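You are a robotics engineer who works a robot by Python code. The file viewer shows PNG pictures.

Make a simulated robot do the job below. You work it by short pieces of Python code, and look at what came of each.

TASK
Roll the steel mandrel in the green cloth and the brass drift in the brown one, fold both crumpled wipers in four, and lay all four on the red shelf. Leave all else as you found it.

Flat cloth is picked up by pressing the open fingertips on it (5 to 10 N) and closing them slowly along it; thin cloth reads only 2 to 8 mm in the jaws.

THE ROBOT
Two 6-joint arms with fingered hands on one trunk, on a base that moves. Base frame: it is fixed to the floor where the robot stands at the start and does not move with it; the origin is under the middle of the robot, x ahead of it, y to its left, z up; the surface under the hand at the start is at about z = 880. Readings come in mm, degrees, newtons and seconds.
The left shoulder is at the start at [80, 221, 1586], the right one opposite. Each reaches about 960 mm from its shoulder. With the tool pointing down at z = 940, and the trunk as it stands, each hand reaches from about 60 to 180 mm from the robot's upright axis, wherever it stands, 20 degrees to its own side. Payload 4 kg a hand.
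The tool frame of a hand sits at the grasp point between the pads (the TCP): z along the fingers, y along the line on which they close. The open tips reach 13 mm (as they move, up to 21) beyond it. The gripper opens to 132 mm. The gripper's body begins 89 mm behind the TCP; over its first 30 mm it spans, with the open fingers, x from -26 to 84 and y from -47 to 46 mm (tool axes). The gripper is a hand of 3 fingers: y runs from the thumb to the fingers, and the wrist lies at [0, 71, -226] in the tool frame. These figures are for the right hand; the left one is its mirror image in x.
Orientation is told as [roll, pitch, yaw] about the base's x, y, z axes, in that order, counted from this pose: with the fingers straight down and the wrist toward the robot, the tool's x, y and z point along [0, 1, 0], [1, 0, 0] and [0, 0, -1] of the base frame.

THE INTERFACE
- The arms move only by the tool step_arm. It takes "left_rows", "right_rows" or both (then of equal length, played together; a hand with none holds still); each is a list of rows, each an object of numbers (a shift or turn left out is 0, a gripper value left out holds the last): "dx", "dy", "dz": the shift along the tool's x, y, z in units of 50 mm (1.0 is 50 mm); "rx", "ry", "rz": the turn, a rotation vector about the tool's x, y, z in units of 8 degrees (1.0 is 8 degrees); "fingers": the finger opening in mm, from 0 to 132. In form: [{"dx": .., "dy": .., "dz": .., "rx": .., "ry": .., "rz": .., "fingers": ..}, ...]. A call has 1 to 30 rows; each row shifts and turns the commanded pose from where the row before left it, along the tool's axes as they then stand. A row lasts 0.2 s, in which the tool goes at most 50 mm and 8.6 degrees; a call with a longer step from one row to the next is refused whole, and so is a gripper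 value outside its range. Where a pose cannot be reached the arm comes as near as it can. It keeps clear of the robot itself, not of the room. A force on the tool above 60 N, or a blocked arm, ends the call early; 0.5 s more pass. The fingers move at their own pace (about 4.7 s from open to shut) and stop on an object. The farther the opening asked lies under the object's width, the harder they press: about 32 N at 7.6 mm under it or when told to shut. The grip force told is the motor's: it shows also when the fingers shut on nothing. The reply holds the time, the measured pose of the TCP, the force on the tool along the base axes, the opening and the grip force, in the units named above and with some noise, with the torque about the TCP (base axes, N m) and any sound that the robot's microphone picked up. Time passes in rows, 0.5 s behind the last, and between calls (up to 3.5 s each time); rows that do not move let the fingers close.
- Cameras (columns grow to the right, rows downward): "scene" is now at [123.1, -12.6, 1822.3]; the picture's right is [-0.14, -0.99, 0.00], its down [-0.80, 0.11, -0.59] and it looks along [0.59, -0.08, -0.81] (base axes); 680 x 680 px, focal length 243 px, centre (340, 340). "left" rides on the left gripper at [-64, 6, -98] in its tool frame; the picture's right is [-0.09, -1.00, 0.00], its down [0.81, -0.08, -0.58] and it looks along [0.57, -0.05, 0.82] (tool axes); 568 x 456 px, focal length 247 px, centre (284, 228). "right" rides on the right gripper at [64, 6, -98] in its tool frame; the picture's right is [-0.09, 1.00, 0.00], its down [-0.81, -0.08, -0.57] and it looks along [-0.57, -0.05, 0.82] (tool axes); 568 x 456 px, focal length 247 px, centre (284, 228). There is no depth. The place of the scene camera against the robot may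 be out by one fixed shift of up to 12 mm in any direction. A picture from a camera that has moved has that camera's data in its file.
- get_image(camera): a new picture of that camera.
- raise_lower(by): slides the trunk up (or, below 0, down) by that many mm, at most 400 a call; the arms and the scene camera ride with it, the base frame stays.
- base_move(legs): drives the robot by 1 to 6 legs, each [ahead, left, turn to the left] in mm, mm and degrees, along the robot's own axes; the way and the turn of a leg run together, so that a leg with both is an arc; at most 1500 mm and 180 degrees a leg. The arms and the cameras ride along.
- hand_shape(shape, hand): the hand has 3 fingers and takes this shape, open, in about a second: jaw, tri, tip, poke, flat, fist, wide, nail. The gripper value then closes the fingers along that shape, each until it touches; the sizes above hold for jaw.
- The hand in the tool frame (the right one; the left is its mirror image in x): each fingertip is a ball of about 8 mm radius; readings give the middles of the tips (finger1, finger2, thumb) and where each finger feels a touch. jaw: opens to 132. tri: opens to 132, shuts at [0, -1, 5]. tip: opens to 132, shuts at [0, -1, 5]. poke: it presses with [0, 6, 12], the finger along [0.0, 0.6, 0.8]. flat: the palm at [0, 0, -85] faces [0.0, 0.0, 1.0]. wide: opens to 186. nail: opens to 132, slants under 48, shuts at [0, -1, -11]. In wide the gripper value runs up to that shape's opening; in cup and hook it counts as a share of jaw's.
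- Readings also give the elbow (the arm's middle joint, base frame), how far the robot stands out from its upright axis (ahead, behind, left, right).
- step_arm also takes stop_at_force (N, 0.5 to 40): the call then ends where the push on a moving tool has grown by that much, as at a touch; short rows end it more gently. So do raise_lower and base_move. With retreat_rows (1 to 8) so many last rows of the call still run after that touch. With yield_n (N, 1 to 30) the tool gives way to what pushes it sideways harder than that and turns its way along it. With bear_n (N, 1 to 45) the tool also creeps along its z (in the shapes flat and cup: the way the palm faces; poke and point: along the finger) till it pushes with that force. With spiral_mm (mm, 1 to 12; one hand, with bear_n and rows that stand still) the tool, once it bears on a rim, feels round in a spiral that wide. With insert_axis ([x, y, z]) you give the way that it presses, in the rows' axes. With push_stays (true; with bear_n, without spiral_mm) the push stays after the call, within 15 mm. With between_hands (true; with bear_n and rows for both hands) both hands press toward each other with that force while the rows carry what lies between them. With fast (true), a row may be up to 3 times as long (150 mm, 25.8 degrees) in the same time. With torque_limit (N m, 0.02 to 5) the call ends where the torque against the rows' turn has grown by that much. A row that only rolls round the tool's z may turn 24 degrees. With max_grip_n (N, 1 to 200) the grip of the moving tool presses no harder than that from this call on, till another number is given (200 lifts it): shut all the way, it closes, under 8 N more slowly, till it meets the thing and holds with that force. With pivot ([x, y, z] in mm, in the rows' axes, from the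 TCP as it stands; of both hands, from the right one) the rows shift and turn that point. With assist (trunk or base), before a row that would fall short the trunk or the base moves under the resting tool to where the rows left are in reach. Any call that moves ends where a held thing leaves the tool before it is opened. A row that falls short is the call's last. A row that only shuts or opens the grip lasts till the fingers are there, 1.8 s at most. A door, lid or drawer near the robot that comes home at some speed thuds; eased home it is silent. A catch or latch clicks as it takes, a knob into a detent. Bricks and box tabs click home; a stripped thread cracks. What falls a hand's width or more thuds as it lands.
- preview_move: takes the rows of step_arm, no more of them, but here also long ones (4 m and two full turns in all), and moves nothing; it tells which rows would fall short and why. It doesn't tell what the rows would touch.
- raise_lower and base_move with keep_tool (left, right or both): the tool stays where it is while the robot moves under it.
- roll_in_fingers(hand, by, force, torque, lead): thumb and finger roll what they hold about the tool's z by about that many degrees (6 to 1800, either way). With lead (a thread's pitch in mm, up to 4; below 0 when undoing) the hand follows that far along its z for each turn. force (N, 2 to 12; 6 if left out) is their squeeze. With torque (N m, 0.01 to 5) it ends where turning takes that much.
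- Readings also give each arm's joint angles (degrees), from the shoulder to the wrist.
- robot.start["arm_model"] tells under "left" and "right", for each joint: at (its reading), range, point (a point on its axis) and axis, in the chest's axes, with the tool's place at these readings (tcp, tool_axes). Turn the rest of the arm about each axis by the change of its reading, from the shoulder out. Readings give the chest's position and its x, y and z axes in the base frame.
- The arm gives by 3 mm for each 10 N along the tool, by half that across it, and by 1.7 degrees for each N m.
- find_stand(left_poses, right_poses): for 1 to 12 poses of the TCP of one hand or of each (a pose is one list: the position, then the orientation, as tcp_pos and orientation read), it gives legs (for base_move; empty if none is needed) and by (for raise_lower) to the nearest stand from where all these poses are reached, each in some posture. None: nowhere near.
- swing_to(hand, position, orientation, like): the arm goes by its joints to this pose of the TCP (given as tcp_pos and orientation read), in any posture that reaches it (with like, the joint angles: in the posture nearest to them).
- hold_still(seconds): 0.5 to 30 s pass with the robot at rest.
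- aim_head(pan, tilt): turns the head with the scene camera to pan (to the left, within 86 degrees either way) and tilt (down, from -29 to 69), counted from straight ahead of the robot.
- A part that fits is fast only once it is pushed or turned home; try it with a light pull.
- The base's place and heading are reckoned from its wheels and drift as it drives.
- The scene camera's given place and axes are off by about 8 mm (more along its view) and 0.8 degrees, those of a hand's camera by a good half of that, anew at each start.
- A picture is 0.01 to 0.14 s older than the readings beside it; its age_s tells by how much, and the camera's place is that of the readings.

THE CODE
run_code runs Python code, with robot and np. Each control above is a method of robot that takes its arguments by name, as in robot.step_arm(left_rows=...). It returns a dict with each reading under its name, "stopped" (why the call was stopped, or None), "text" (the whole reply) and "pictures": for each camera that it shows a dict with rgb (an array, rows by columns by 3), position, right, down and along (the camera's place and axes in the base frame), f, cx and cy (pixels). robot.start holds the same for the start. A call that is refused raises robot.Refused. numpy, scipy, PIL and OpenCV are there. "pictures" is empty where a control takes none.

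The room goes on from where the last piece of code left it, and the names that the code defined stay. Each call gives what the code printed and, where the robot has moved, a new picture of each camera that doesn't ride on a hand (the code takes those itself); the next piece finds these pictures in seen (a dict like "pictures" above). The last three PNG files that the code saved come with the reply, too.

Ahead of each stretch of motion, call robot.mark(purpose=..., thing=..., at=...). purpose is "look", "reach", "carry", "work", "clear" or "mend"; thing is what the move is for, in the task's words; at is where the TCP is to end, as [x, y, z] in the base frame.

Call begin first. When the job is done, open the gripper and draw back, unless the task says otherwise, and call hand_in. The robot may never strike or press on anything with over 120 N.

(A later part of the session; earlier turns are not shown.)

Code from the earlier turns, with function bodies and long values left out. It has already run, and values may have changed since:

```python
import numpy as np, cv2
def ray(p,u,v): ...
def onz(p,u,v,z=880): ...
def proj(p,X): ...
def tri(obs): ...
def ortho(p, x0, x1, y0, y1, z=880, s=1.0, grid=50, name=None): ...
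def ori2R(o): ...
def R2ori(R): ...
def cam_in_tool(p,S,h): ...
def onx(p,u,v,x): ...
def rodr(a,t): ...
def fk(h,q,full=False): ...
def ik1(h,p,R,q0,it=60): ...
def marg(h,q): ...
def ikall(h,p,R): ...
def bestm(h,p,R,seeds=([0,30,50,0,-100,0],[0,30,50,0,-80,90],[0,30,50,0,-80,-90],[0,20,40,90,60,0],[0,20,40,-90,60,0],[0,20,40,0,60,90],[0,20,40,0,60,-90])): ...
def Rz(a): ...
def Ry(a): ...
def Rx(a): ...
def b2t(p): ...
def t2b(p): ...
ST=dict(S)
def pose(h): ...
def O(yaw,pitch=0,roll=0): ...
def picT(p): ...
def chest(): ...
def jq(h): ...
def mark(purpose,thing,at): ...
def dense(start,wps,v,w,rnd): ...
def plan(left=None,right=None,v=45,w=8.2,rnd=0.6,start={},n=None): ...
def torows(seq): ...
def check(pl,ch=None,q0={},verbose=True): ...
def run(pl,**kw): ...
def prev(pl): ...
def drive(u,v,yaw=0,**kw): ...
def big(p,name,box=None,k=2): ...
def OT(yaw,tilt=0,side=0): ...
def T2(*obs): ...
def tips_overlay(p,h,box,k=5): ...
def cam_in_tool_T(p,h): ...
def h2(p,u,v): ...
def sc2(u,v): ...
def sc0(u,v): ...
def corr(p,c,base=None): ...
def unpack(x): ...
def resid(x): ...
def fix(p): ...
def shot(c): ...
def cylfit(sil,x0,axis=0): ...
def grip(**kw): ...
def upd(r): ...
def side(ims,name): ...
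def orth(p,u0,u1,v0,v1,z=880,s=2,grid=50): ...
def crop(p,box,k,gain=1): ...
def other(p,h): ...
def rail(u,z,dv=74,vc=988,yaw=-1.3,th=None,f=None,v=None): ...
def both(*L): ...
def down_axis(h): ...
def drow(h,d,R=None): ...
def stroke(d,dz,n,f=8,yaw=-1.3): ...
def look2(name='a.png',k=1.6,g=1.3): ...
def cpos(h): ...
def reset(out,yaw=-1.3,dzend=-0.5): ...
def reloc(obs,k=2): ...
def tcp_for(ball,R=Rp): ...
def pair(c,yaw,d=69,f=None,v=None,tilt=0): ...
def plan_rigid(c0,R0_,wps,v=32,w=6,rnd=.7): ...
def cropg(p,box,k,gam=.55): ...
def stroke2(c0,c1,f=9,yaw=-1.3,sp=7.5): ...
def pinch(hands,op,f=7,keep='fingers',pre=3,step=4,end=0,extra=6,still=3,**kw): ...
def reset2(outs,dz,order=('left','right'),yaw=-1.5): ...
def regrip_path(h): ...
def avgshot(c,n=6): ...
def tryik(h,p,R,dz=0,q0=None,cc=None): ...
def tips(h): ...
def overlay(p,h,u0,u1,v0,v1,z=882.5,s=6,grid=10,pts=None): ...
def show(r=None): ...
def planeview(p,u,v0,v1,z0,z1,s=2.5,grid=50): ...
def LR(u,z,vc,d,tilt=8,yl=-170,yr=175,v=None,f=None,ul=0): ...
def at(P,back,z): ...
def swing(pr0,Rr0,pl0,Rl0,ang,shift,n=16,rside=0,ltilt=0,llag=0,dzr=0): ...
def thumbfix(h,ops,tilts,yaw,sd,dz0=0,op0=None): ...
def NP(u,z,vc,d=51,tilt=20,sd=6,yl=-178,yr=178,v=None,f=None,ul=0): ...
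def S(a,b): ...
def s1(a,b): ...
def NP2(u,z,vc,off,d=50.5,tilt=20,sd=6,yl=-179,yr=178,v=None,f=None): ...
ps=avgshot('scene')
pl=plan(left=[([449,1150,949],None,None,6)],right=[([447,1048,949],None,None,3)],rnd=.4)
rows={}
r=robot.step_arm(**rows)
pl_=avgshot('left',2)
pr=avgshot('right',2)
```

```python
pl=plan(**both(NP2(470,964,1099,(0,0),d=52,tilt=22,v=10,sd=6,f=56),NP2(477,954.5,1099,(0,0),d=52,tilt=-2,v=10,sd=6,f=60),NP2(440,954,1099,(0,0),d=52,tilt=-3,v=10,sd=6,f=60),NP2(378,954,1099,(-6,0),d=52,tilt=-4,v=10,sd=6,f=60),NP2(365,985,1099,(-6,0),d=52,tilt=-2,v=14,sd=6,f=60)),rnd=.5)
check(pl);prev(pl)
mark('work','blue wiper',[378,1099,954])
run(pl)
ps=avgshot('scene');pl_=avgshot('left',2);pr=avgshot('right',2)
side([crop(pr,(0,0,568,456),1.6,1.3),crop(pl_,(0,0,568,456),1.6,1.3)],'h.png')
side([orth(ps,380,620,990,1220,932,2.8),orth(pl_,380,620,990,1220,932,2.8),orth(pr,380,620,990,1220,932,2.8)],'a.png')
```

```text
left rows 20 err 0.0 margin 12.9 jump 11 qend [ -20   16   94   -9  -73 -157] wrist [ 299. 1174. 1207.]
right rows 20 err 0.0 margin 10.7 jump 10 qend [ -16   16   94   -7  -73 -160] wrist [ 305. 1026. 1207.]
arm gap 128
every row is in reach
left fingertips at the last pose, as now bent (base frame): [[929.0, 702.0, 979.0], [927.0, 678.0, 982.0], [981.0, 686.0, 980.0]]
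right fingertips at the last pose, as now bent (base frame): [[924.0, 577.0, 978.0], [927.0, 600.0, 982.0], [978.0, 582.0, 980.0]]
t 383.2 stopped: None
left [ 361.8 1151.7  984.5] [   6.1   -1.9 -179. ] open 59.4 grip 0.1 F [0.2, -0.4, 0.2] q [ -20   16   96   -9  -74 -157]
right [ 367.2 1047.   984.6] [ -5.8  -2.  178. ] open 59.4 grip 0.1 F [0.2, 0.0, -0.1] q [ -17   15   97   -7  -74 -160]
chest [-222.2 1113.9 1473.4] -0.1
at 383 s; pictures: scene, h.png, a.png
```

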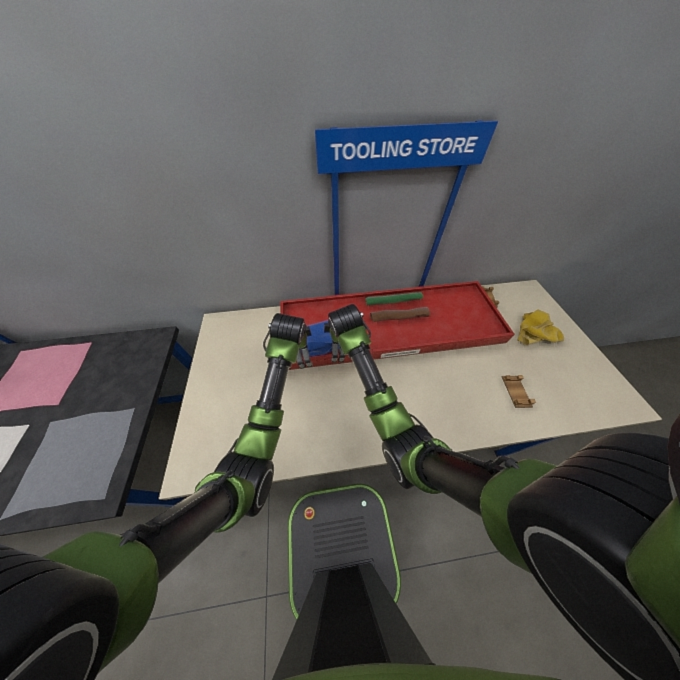

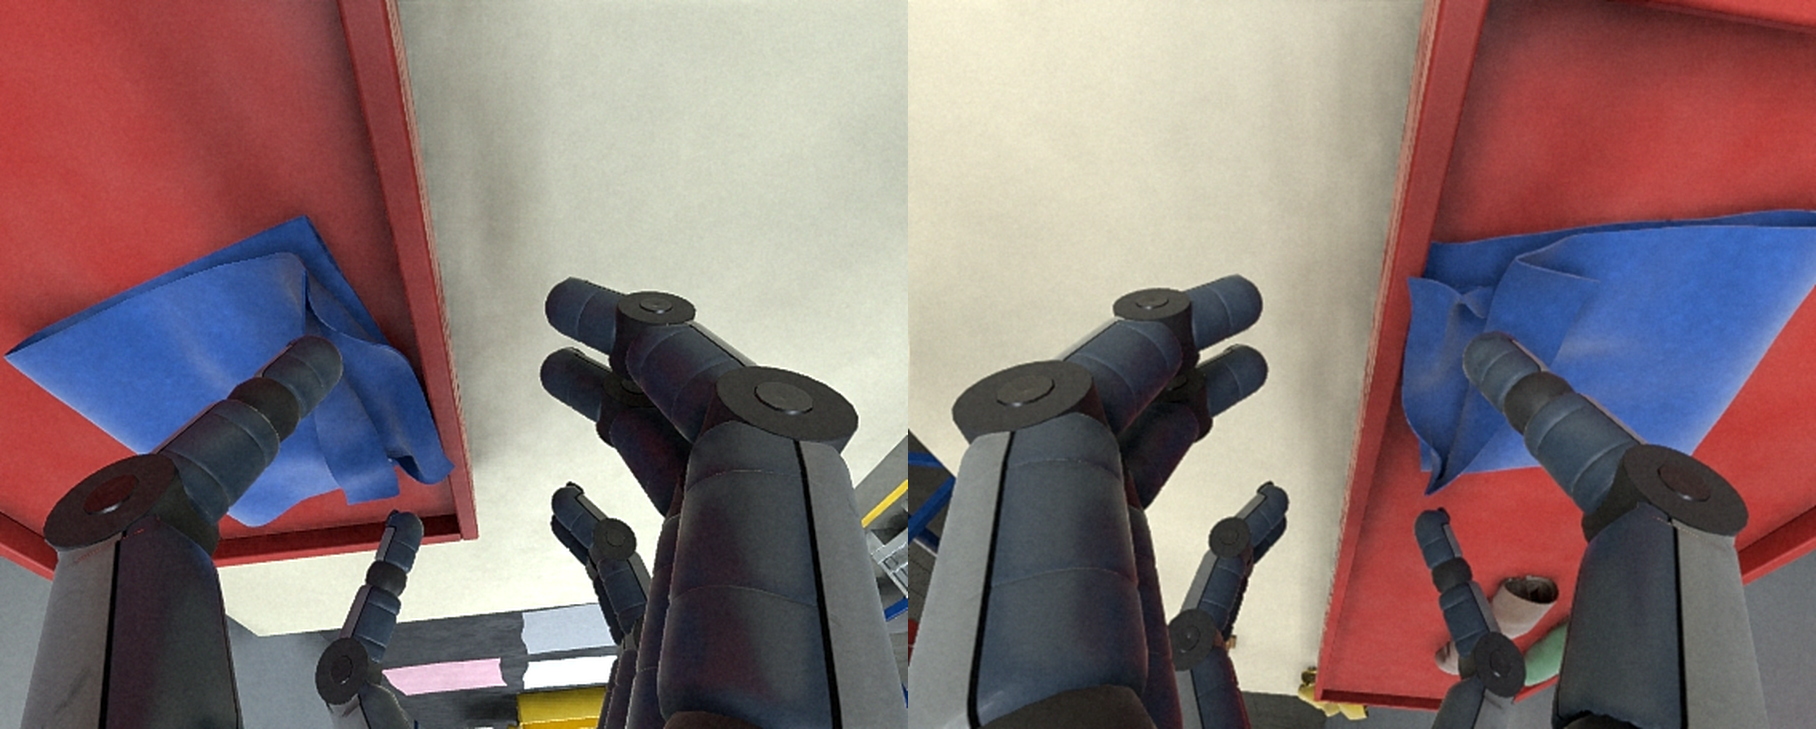

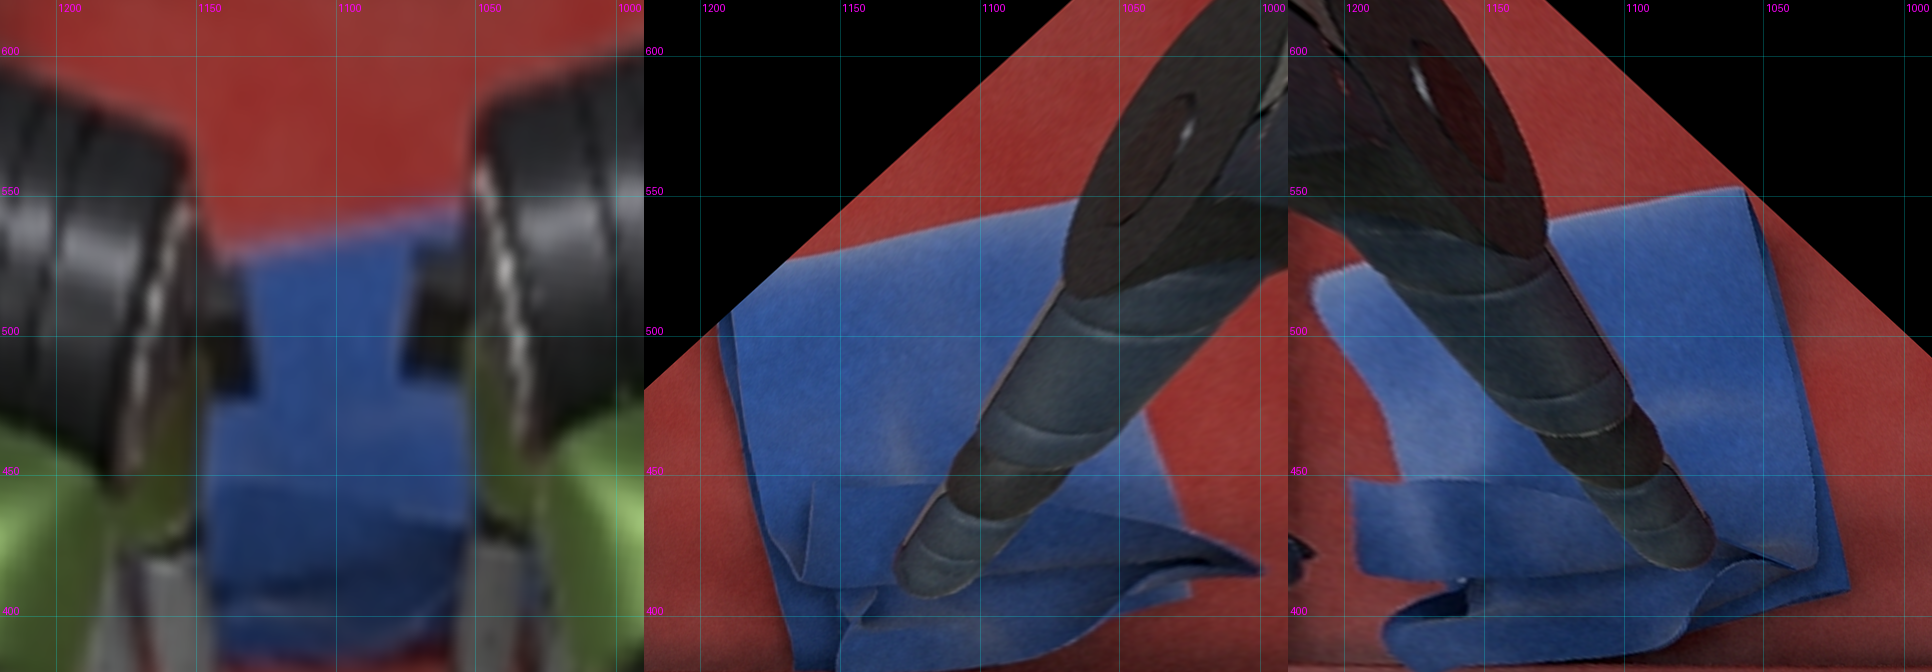

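```python
pl_=avgshot('left',5);pr=avgshot('right',5)
side([crop(pr,(130,120,310,350),4.6,1.5),crop(pl_,(290,120,470,330),5,1.5)],'b.png')
k=1.6
print('outer L tip',tri([(pr,348/k,504/k),(pl_,(1598-908)/k,279/k)]))
print('outer L fold',tri([(pr,398/k,496/k),(pl_,(1518-908)/k,261/k)]))
print('inner tip',tri([(pr,452/k,468/k),(pl_,(1409-908)/k,277/k)]))
print('K tip',tri([(pr,304/k,262/k),(pl_,(1427-908)/k,493/k)]))
```

```text
outer L tip (array([ 436.5, 1167.9,  949.2]), [array([ 1.3, -0.9]), array([2.5, 0.9])])
outer L fold (array([ 408.9, 1169.7,  946.9]), [array([ 1.5, -0.7]), array([2.7, 0.8])])
inner tip (array([ 375.5, 1156.6,  942.3]), [array([ 2.8, -0.7]), array([4.1, 0.8])])
K tip (array([ 408.5, 1028. ,  948.6]), [array([ 1.4, -0.4]), array([0.7, 0.3])])
at 383 s; pictures: b.png
```

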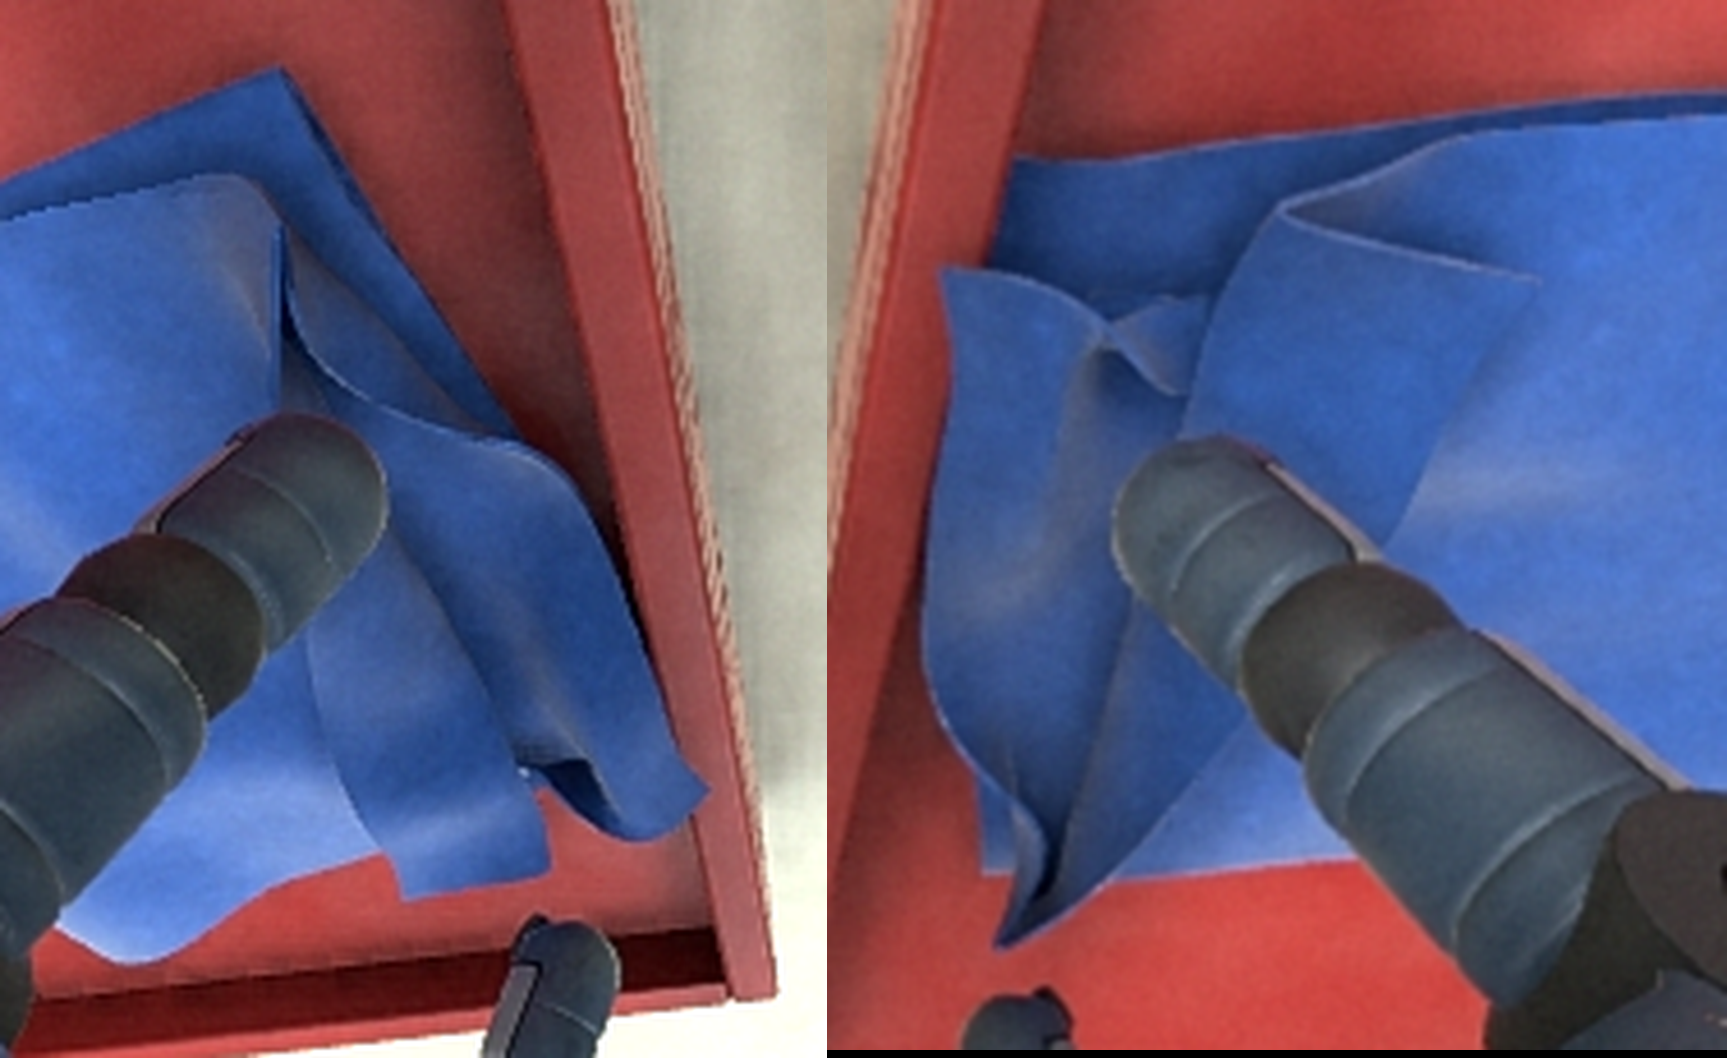

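```python
mark('mend','blue wiper',[515,1080,945])
RR=OT(188,0,8)
pl=plan(right=[([470,1078,985],OT(186,0,8),50,25),([488,1085,960],RR,50,14),([488,1085,948],RR,50,7)],
        left=[([455,1172,1000],OT(-178,-10,-9),60,14)])
check(pl);prev(pl);run(pl)
p,R=pose('right')
seq=[(p,R,None)]*5+[(p+np.array([28,-4,0])*s,Rz(-10*s)@R,None) for s in np.linspace(0,1,6)[1:]]+[(p+[28,-4,0],Rz(-10)@R,None)]
run({'right':seq},bear_n=5,push_stays=True)
pl_=avgshot('left',3);pr=avgshot('right',3)
side([crop(pr,(0,0,568,456),1.6,1.3),crop(pl_,(0,0,568,456),1.6,1.3)],'h.png')
```

```text
left rows 12 err 0.0 margin 9.0 jump 3 qend [ -13   35   68    0  -72 -163] wrist [ 425. 1206. 1227.]
right rows 12 err 0.0 margin 1.2 jump 6 qend [ -15   34   59    2  -51 -171] wrist [ 418. 1044. 1165.]
arm gap 124
every row is in reach
left fingertips at the last pose, as now bent (base frame): [[1011.0, 715.0, 1001.0], [1010.0, 691.0, 1004.0], [1086.0, 697.0, 990.0]]
right fingertips at the last pose, as now bent (base frame): [[1037.0, 599.0, 941.0], [1037.0, 623.0, 944.0], [1114.0, 615.0, 945.0]]
t 386.1 stopped: None
left [ 455.3 1171.9 1000.8] [   8.6  -10.  -179.4] open 59.1 grip 0.1 F [-0.6, -0.5, -0.1] q [ -13   34   71    0  -74 -163]
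right [ 488.7 1085.6  948.2] [  -8.     1.2 -172.2] open 49.7 grip 0.1 F [0.6, 0.6, 0.6] q [ -15   33   62    2  -53 -170]
chest [-221.2 1114.1 1473.4] -0.1
t 388.4 stopped: None
left [ 455.3 1172.  1000.9] [   8.6  -10.  -179.4] open 59.1 grip 0.1 F [-0.6, -0.5, -0.2] q [ -13   34   71    0  -74 -163]
right [ 516.6 1082.4  943.7] [ -8.    1.2 178.2] open 50.1 grip 0.2 F [-1.0, 0.6, 4.4] q [ -16   38   52   -7  -49 -157]
chest [-221.6 1114.2 1473.4] -0.1
at 388 s; pictures: scene, h.png
```

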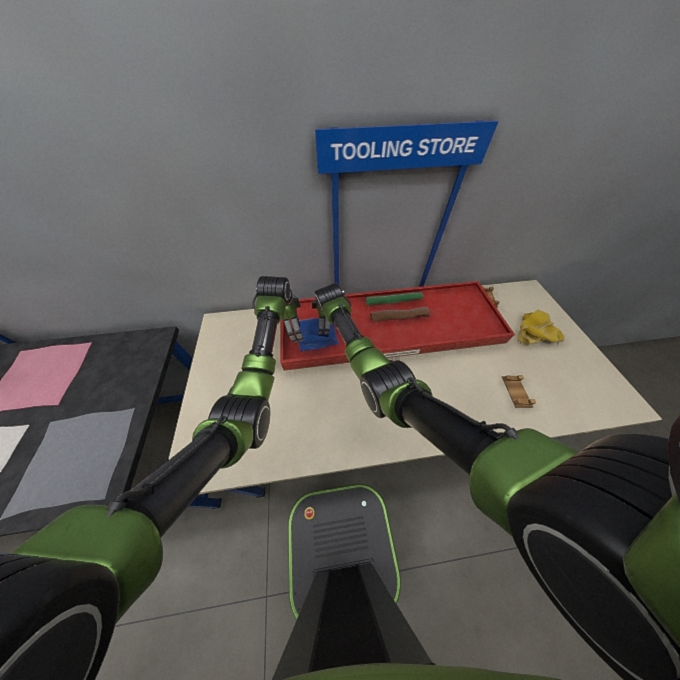

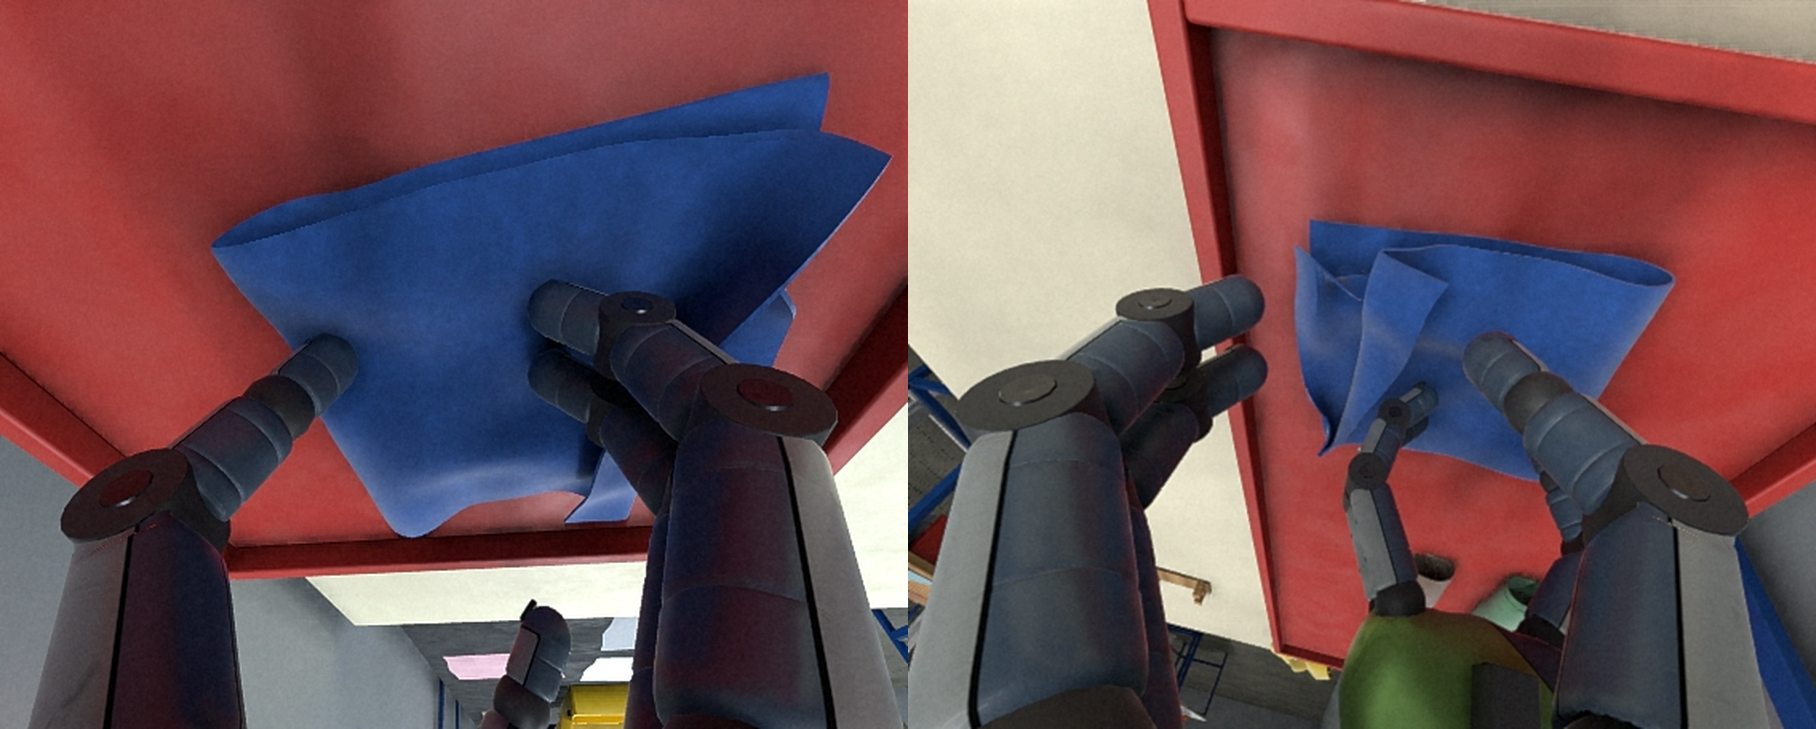

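```python
k=1.6
print('tip',tri([(pr,566/k,522/k),(pl_,540/k,286/k)]))
print('fold',tri([(pr,629/k,520/k),(pl_,475/k,250/k)]))
print('K',tri([(pr,892/k,155/k),(pl_,415/k,456/k)]))
for n,a,b in(('lowNL',402,220),('farL',767,278),('inner',387,246)): print(n,onz(pl_,a/k,b/k,929),onz(pl_,a/k,b/k,940))
print('lowNR',onz(pr,828/k,72/k,929),'farR',onz(pr,212/k,245/k,932))
side([orth(pl_,380,600,1000,1220,935,4,grid=20),crop(pl_,(220,120,380,300),4.9,1.5)],'a.png')
print(np.round(tips('right'),1))
```

```text
tip (array([ 477.5, 1170.5,  950.1]), [array([ 2.9, -0.4]), array([3.1, 0.2])])
fold (array([ 450.4, 1178.8,  947.3]), [array([2.6, 0.1]), array([ 2.7, -0.3])])
K (array([ 432.1, 1038.2,  950.2]), [array([ 2.3, -0.4]), array([ 0.4, -0.2])])
lowNL [ 415.1 1176.2  929. ] [ 418.2 1181.3  940. ]
farL [ 561.5 1180.3  929. ] [ 554.4 1185.1  940. ]
inner [ 408.4 1163.1  929. ] [ 412.  1169.1  940. ]
lowNR [ 433.8 1028.8  929. ] farR [ 571.2 1046.7  932. ]
[[ 483.5 1071.6  936.2]
 [ 484.4 1096.5  940. ]
 [ 550.6 1082.5  938.3]]
at 388 s; pictures: a.png
```

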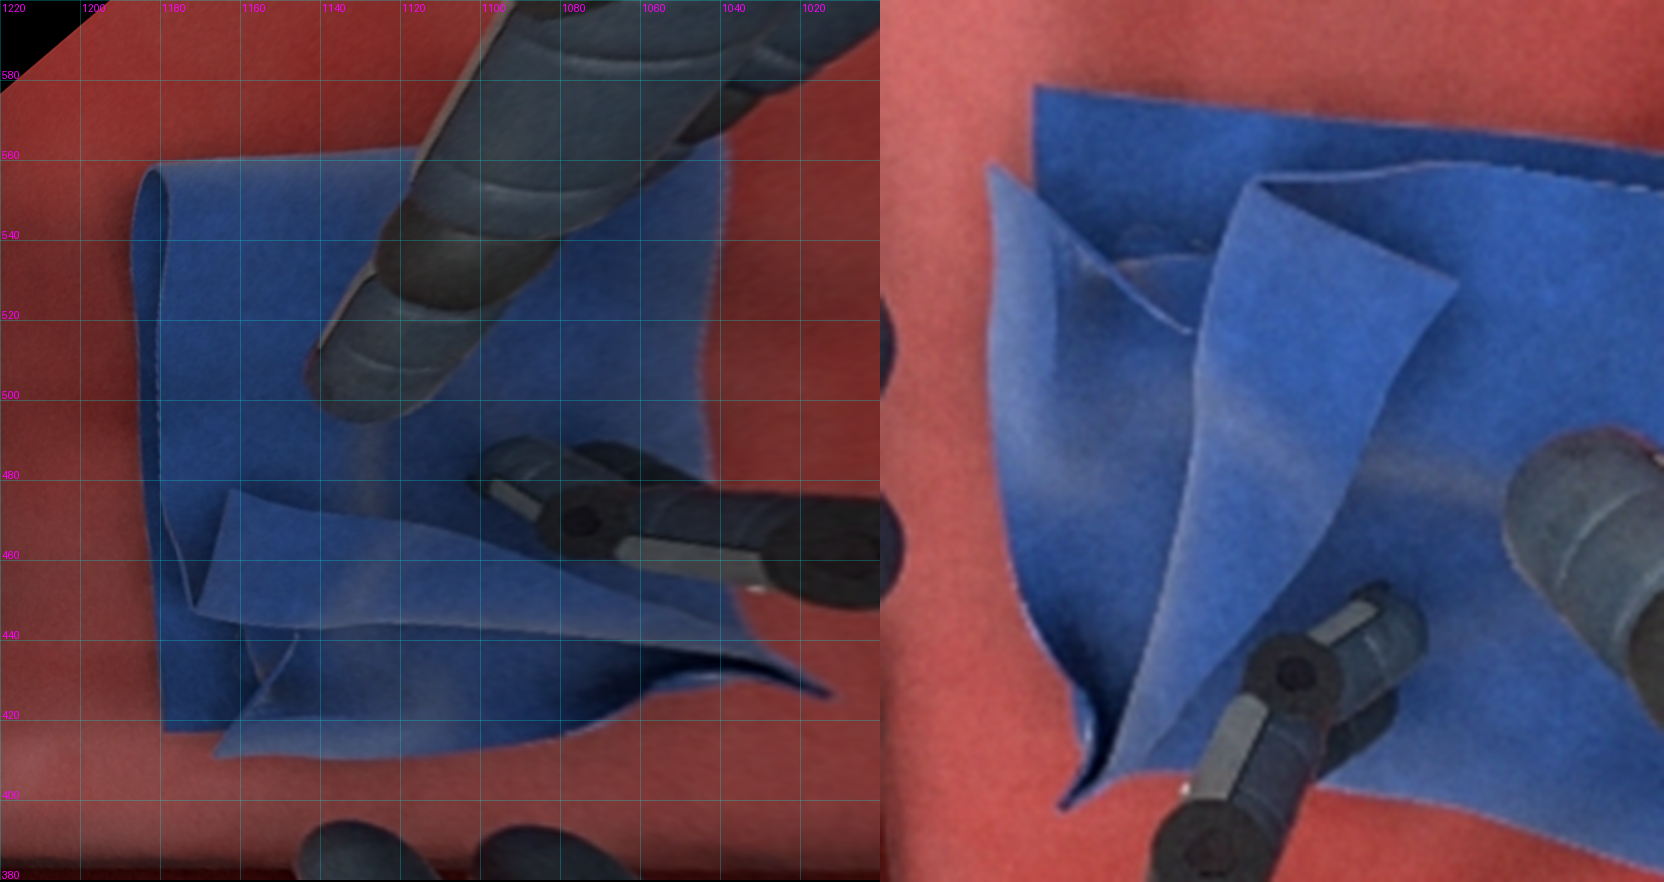

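```python
def thumbpose(T,R,op): return np.array(T,float)-R@np.array([0,-(op/2+8.3),4])
RL=OT(-180,-14,-9)
W=[([502,1153,958],14),([498,1153,939],9),([450,1153,939],8),([425,1153,940],7),([408,1153,941],7),([404,1155,965],12)]
pl=plan(left=[(thumbpose(T,RL,59),RL,None,v) for T,v in W],rnd=.4)
check(dict(pl,right=[(pose('right')[0],pose('right')[1],None)]*len(pl['left'])));prev(pl)
mark('mend','blue wiper',pl['left'][-1][0])
run(pl)
pl_=avgshot('left',3);pr=avgshot('right',3)
side([crop(pr,(0,0,568,456),1.6,1.3),crop(pl_,(0,0,568,456),1.6,1.3)],'h.png')
side([orth(pl_,380,600,1000,1220,935,4,grid=20)],'a.png')
```

```text
left rows 21 err 0.0 margin 7.1 jump 6 qend [ -16   23   84    1  -79 -162] wrist [ 354. 1194. 1206.]
right rows 21 err 0.0 margin 14.9 jump 4 qend [ -15   40   48   -7  -47 -157] wrist [ 440. 1053. 1161.]
arm gap 110
every row is in reach
left fingertips at the last pose, as now bent (base frame): [[924.0, 710.0, 980.0], [922.0, 686.0, 984.0], [997.0, 688.0, 965.0]]
t 393.3 stopped: None
left [ 367.7 1157.6  977.6] [  9.4 -13.9 177.8] open 58.6 grip 0.1 F [0.4, -0.5, -0.1] q [ -16   22   86    1  -81 -162]
right [ 516.8 1081.7  942.2] [ -8.    1.3 178.1] open 35.0 grip 11.4 F [0.1, 0.2, 0.9] q [ -15   38   52   -7  -49 -157]
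chest [-221.4 1114.1 1473.4] -0.1
at 394 s; pictures: scene, h.png, a.png
```

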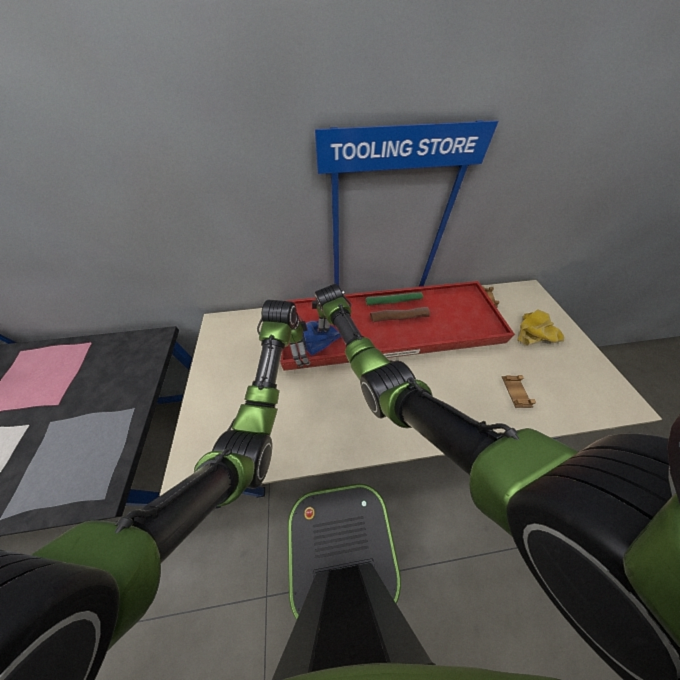

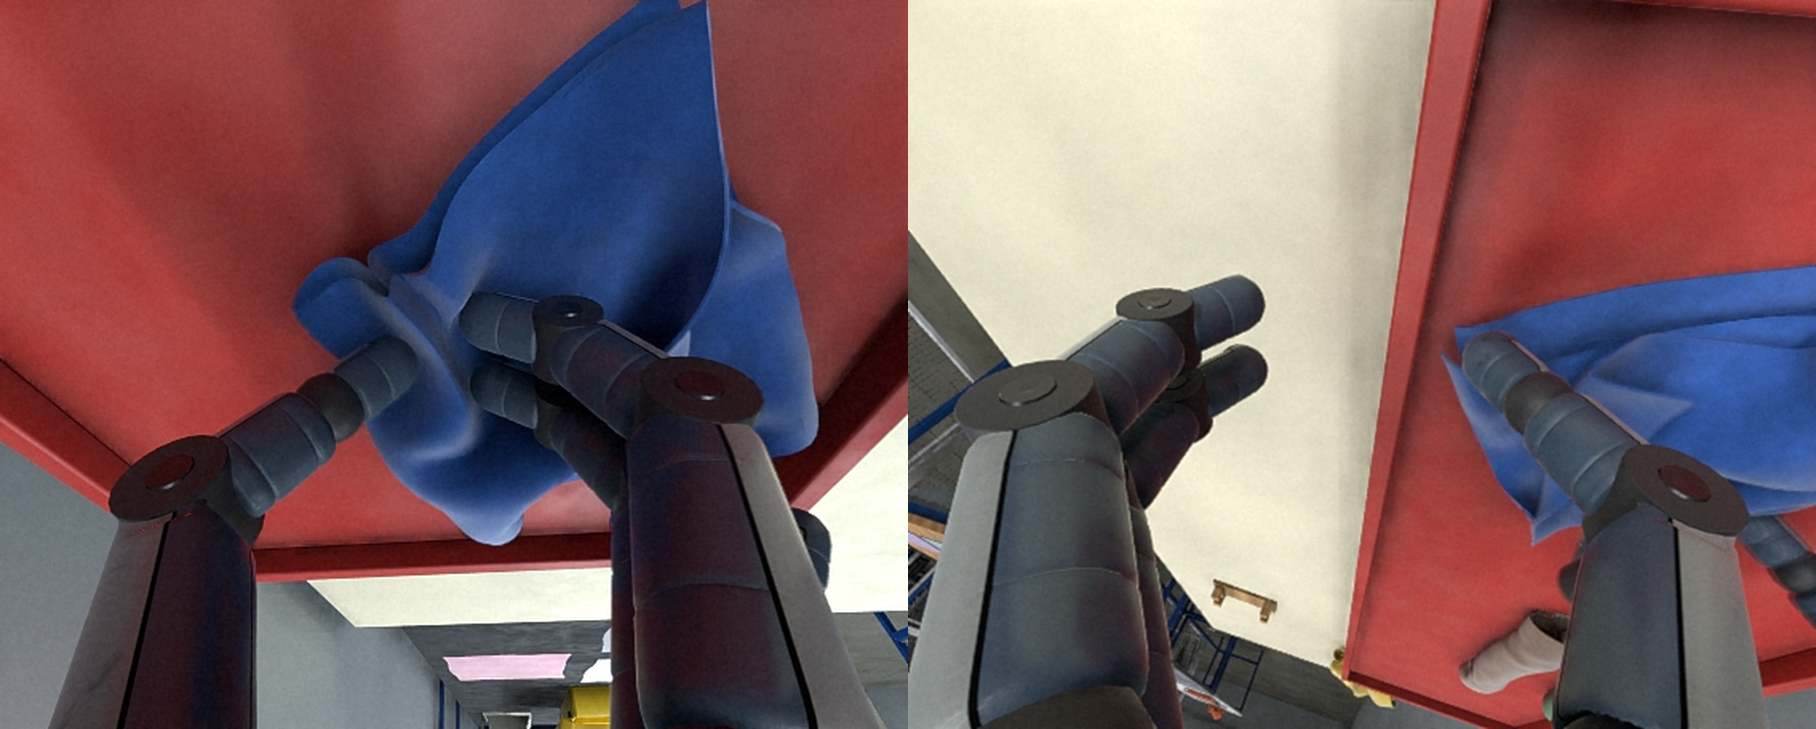

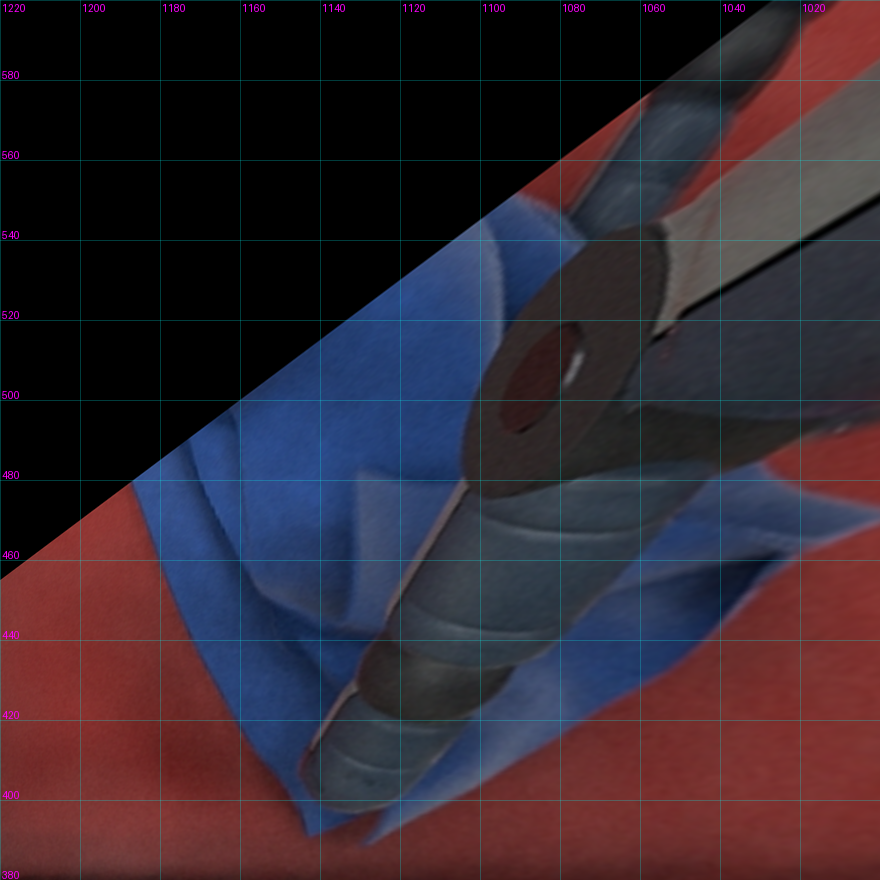

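```python
print(ST['right_fingertips'],ST.get('right_touch'),ST['right_opening'],ST['right_grasp_force'],ST['right_torque']);print(np.round(tips('right'),1))
ps=avgshot('scene');pl_=avgshot('left',4);pr=avgshot('right',4)
side([orth(ps,370,620,980,1230,932,3.4),crop(pl_,(310,140,568,400),3.4,1.5)],'a.png')
crop(pr,(150,0,550,370),3,1.6).save('b.png')
```

```text
[[12.3, 18.7, 2.5], [-11.6, 19.0, 3.3], [0.2, -19.2, -0.8]] None 35.0 11.4 [-0.02, 0.04, -0.02]
[[ 497.8 1070.5  937.6]
 [ 498.3 1094.3  940.1]
 [ 536.  1080.8  943.4]]
at 394 s; pictures: a.png, b.png
```

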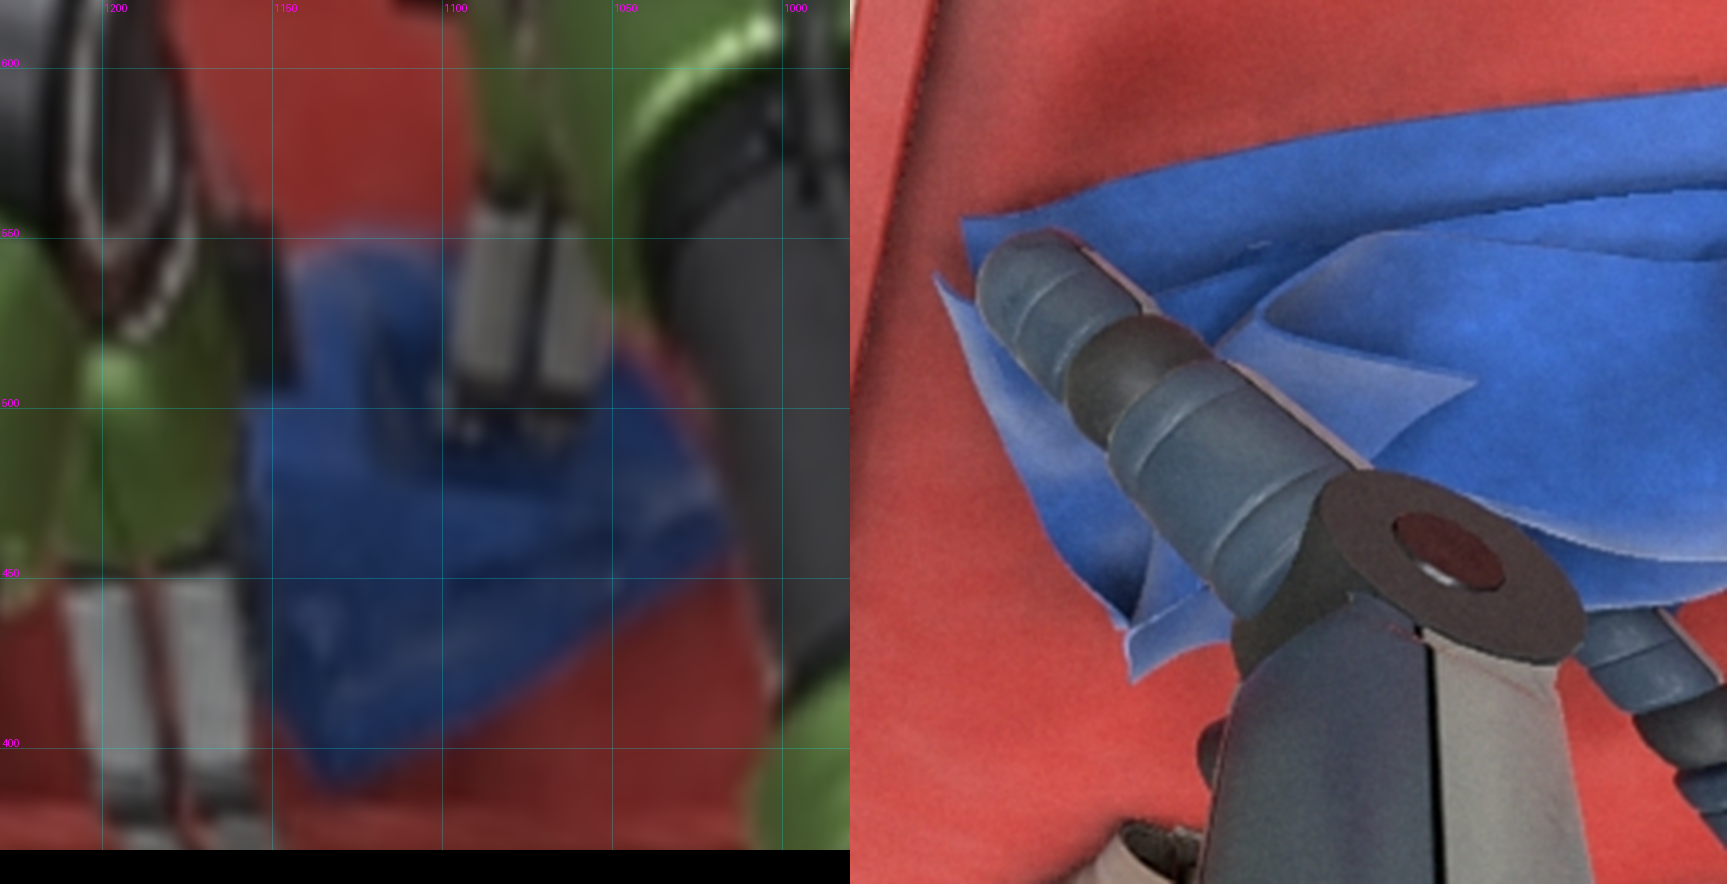

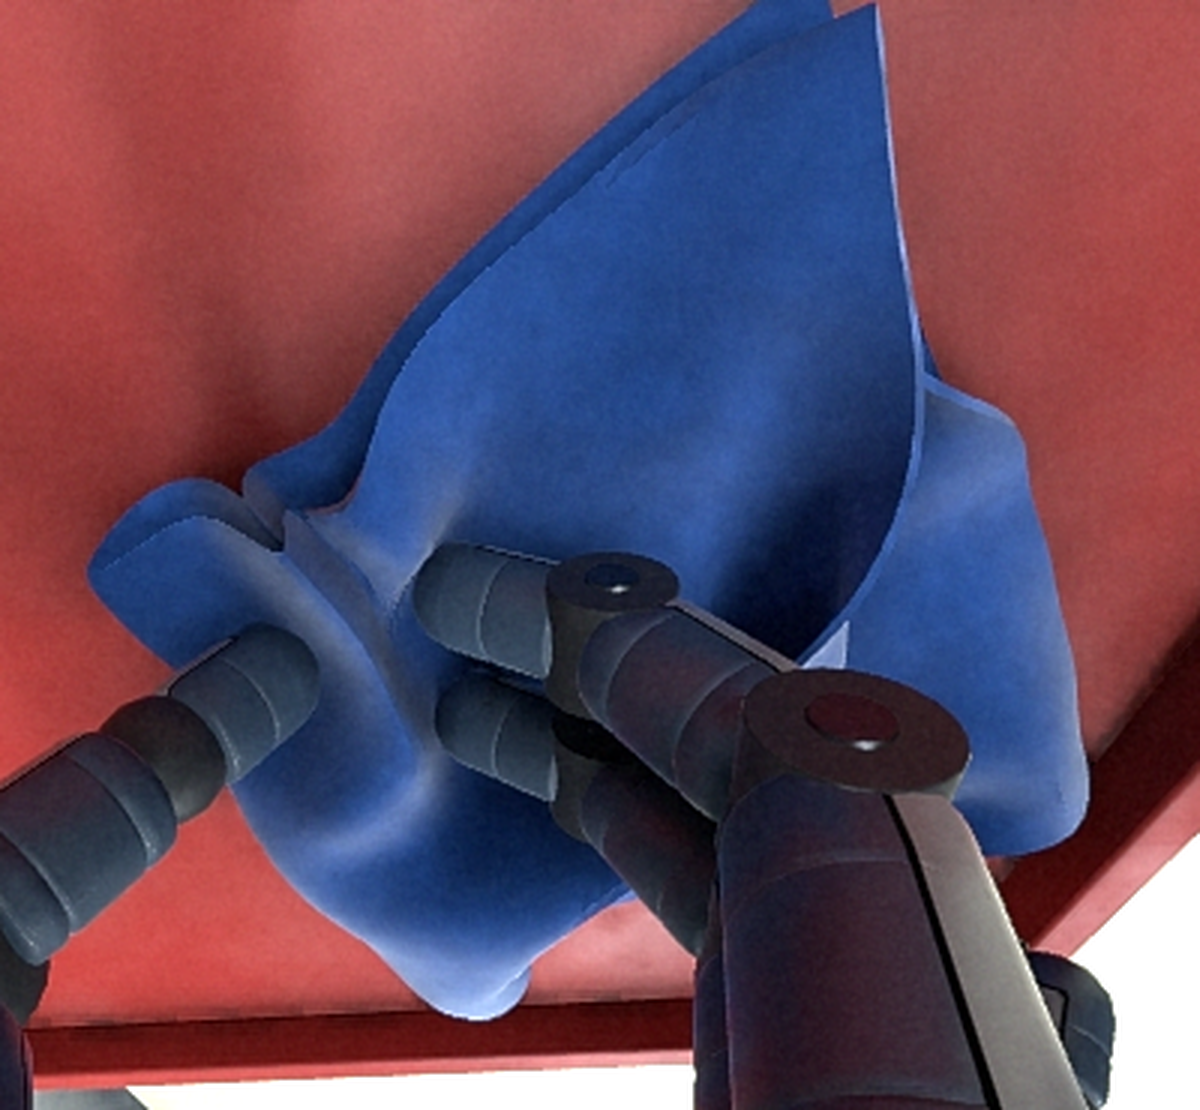

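```python
mark('mend','blue wiper',[516,1075,975])
rows=[{'dz':-.02,'fingers':39}]+[{'fingers':f} for f in(43,47,51,55,58)]+[{}]
r=robot.step_arm(right_rows=rows);show(r)
p,R=pose('right')
pl=plan(right=[(p+[0,0,12],None,None,8),([505,1050,1000],OT(178,0,8),None,18)],left=[([430,1175,1005],OT(-178,-8,-8),40,10)]);check(pl);run(pl)
ps=avgshot('scene');pl_=avgshot('left',4);pr=avgshot('right',4)
side([crop(pr,(0,0,568,456),1.6,1.3),crop(pl_,(0,0,568,456),1.6,1.3)],'h.png')
side([orth(pr,370,610,990,1230,935,3.8,grid=20),orth(pl_,370,610,990,1230,935,3.8,grid=20)],'a.png')
```

```text
t 396.6 stopped: None
left [ 367.2 1157.4  977.9] [  9.4 -13.8 177.8] open 59.1 grip 0.1 F [0.3, -0.4, -0.2] q [ -16   22   86    1  -81 -162]
right [ 516.7 1081.8  944. ] [ -8.    1.  178.1] open 59.7 grip 0.1 F [-0.2, -0.3, 7.1] q [ -15   39   52   -7  -49 -157]
chest [-222.6 1114.1 1473.5] -0.1
left rows 11 err 0.0 margin 9.7 jump 2 qend [ -13   29   78   -2  -75 -162] wrist [ 392. 1205. 1231.]
right rows 11 err 0.0 margin 10.0 jump 4 qend [ -12   36   64   -4  -60 -162] wrist [ 434. 1021. 1219.]
arm gap 140
t 399.4 stopped: None
left [ 430.6 1174.5 1005. ] [   8.    -8.6 -179.4] open 40.4 grip 0.1 F [-0.6, -0.6, 0.0] q [ -14   29   80   -2  -76 -162]
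right [ 504.5 1050.2  996.9] [ -8.2   0.  178. ] open 57.5 grip 0.0 F [0.1, 0.9, 0.4] q [ -13   35   67   -4  -61 -162]
chest [-221.1 1114.  1473.4] -0.1
at 399 s; pictures: scene, h.png, a.png
```

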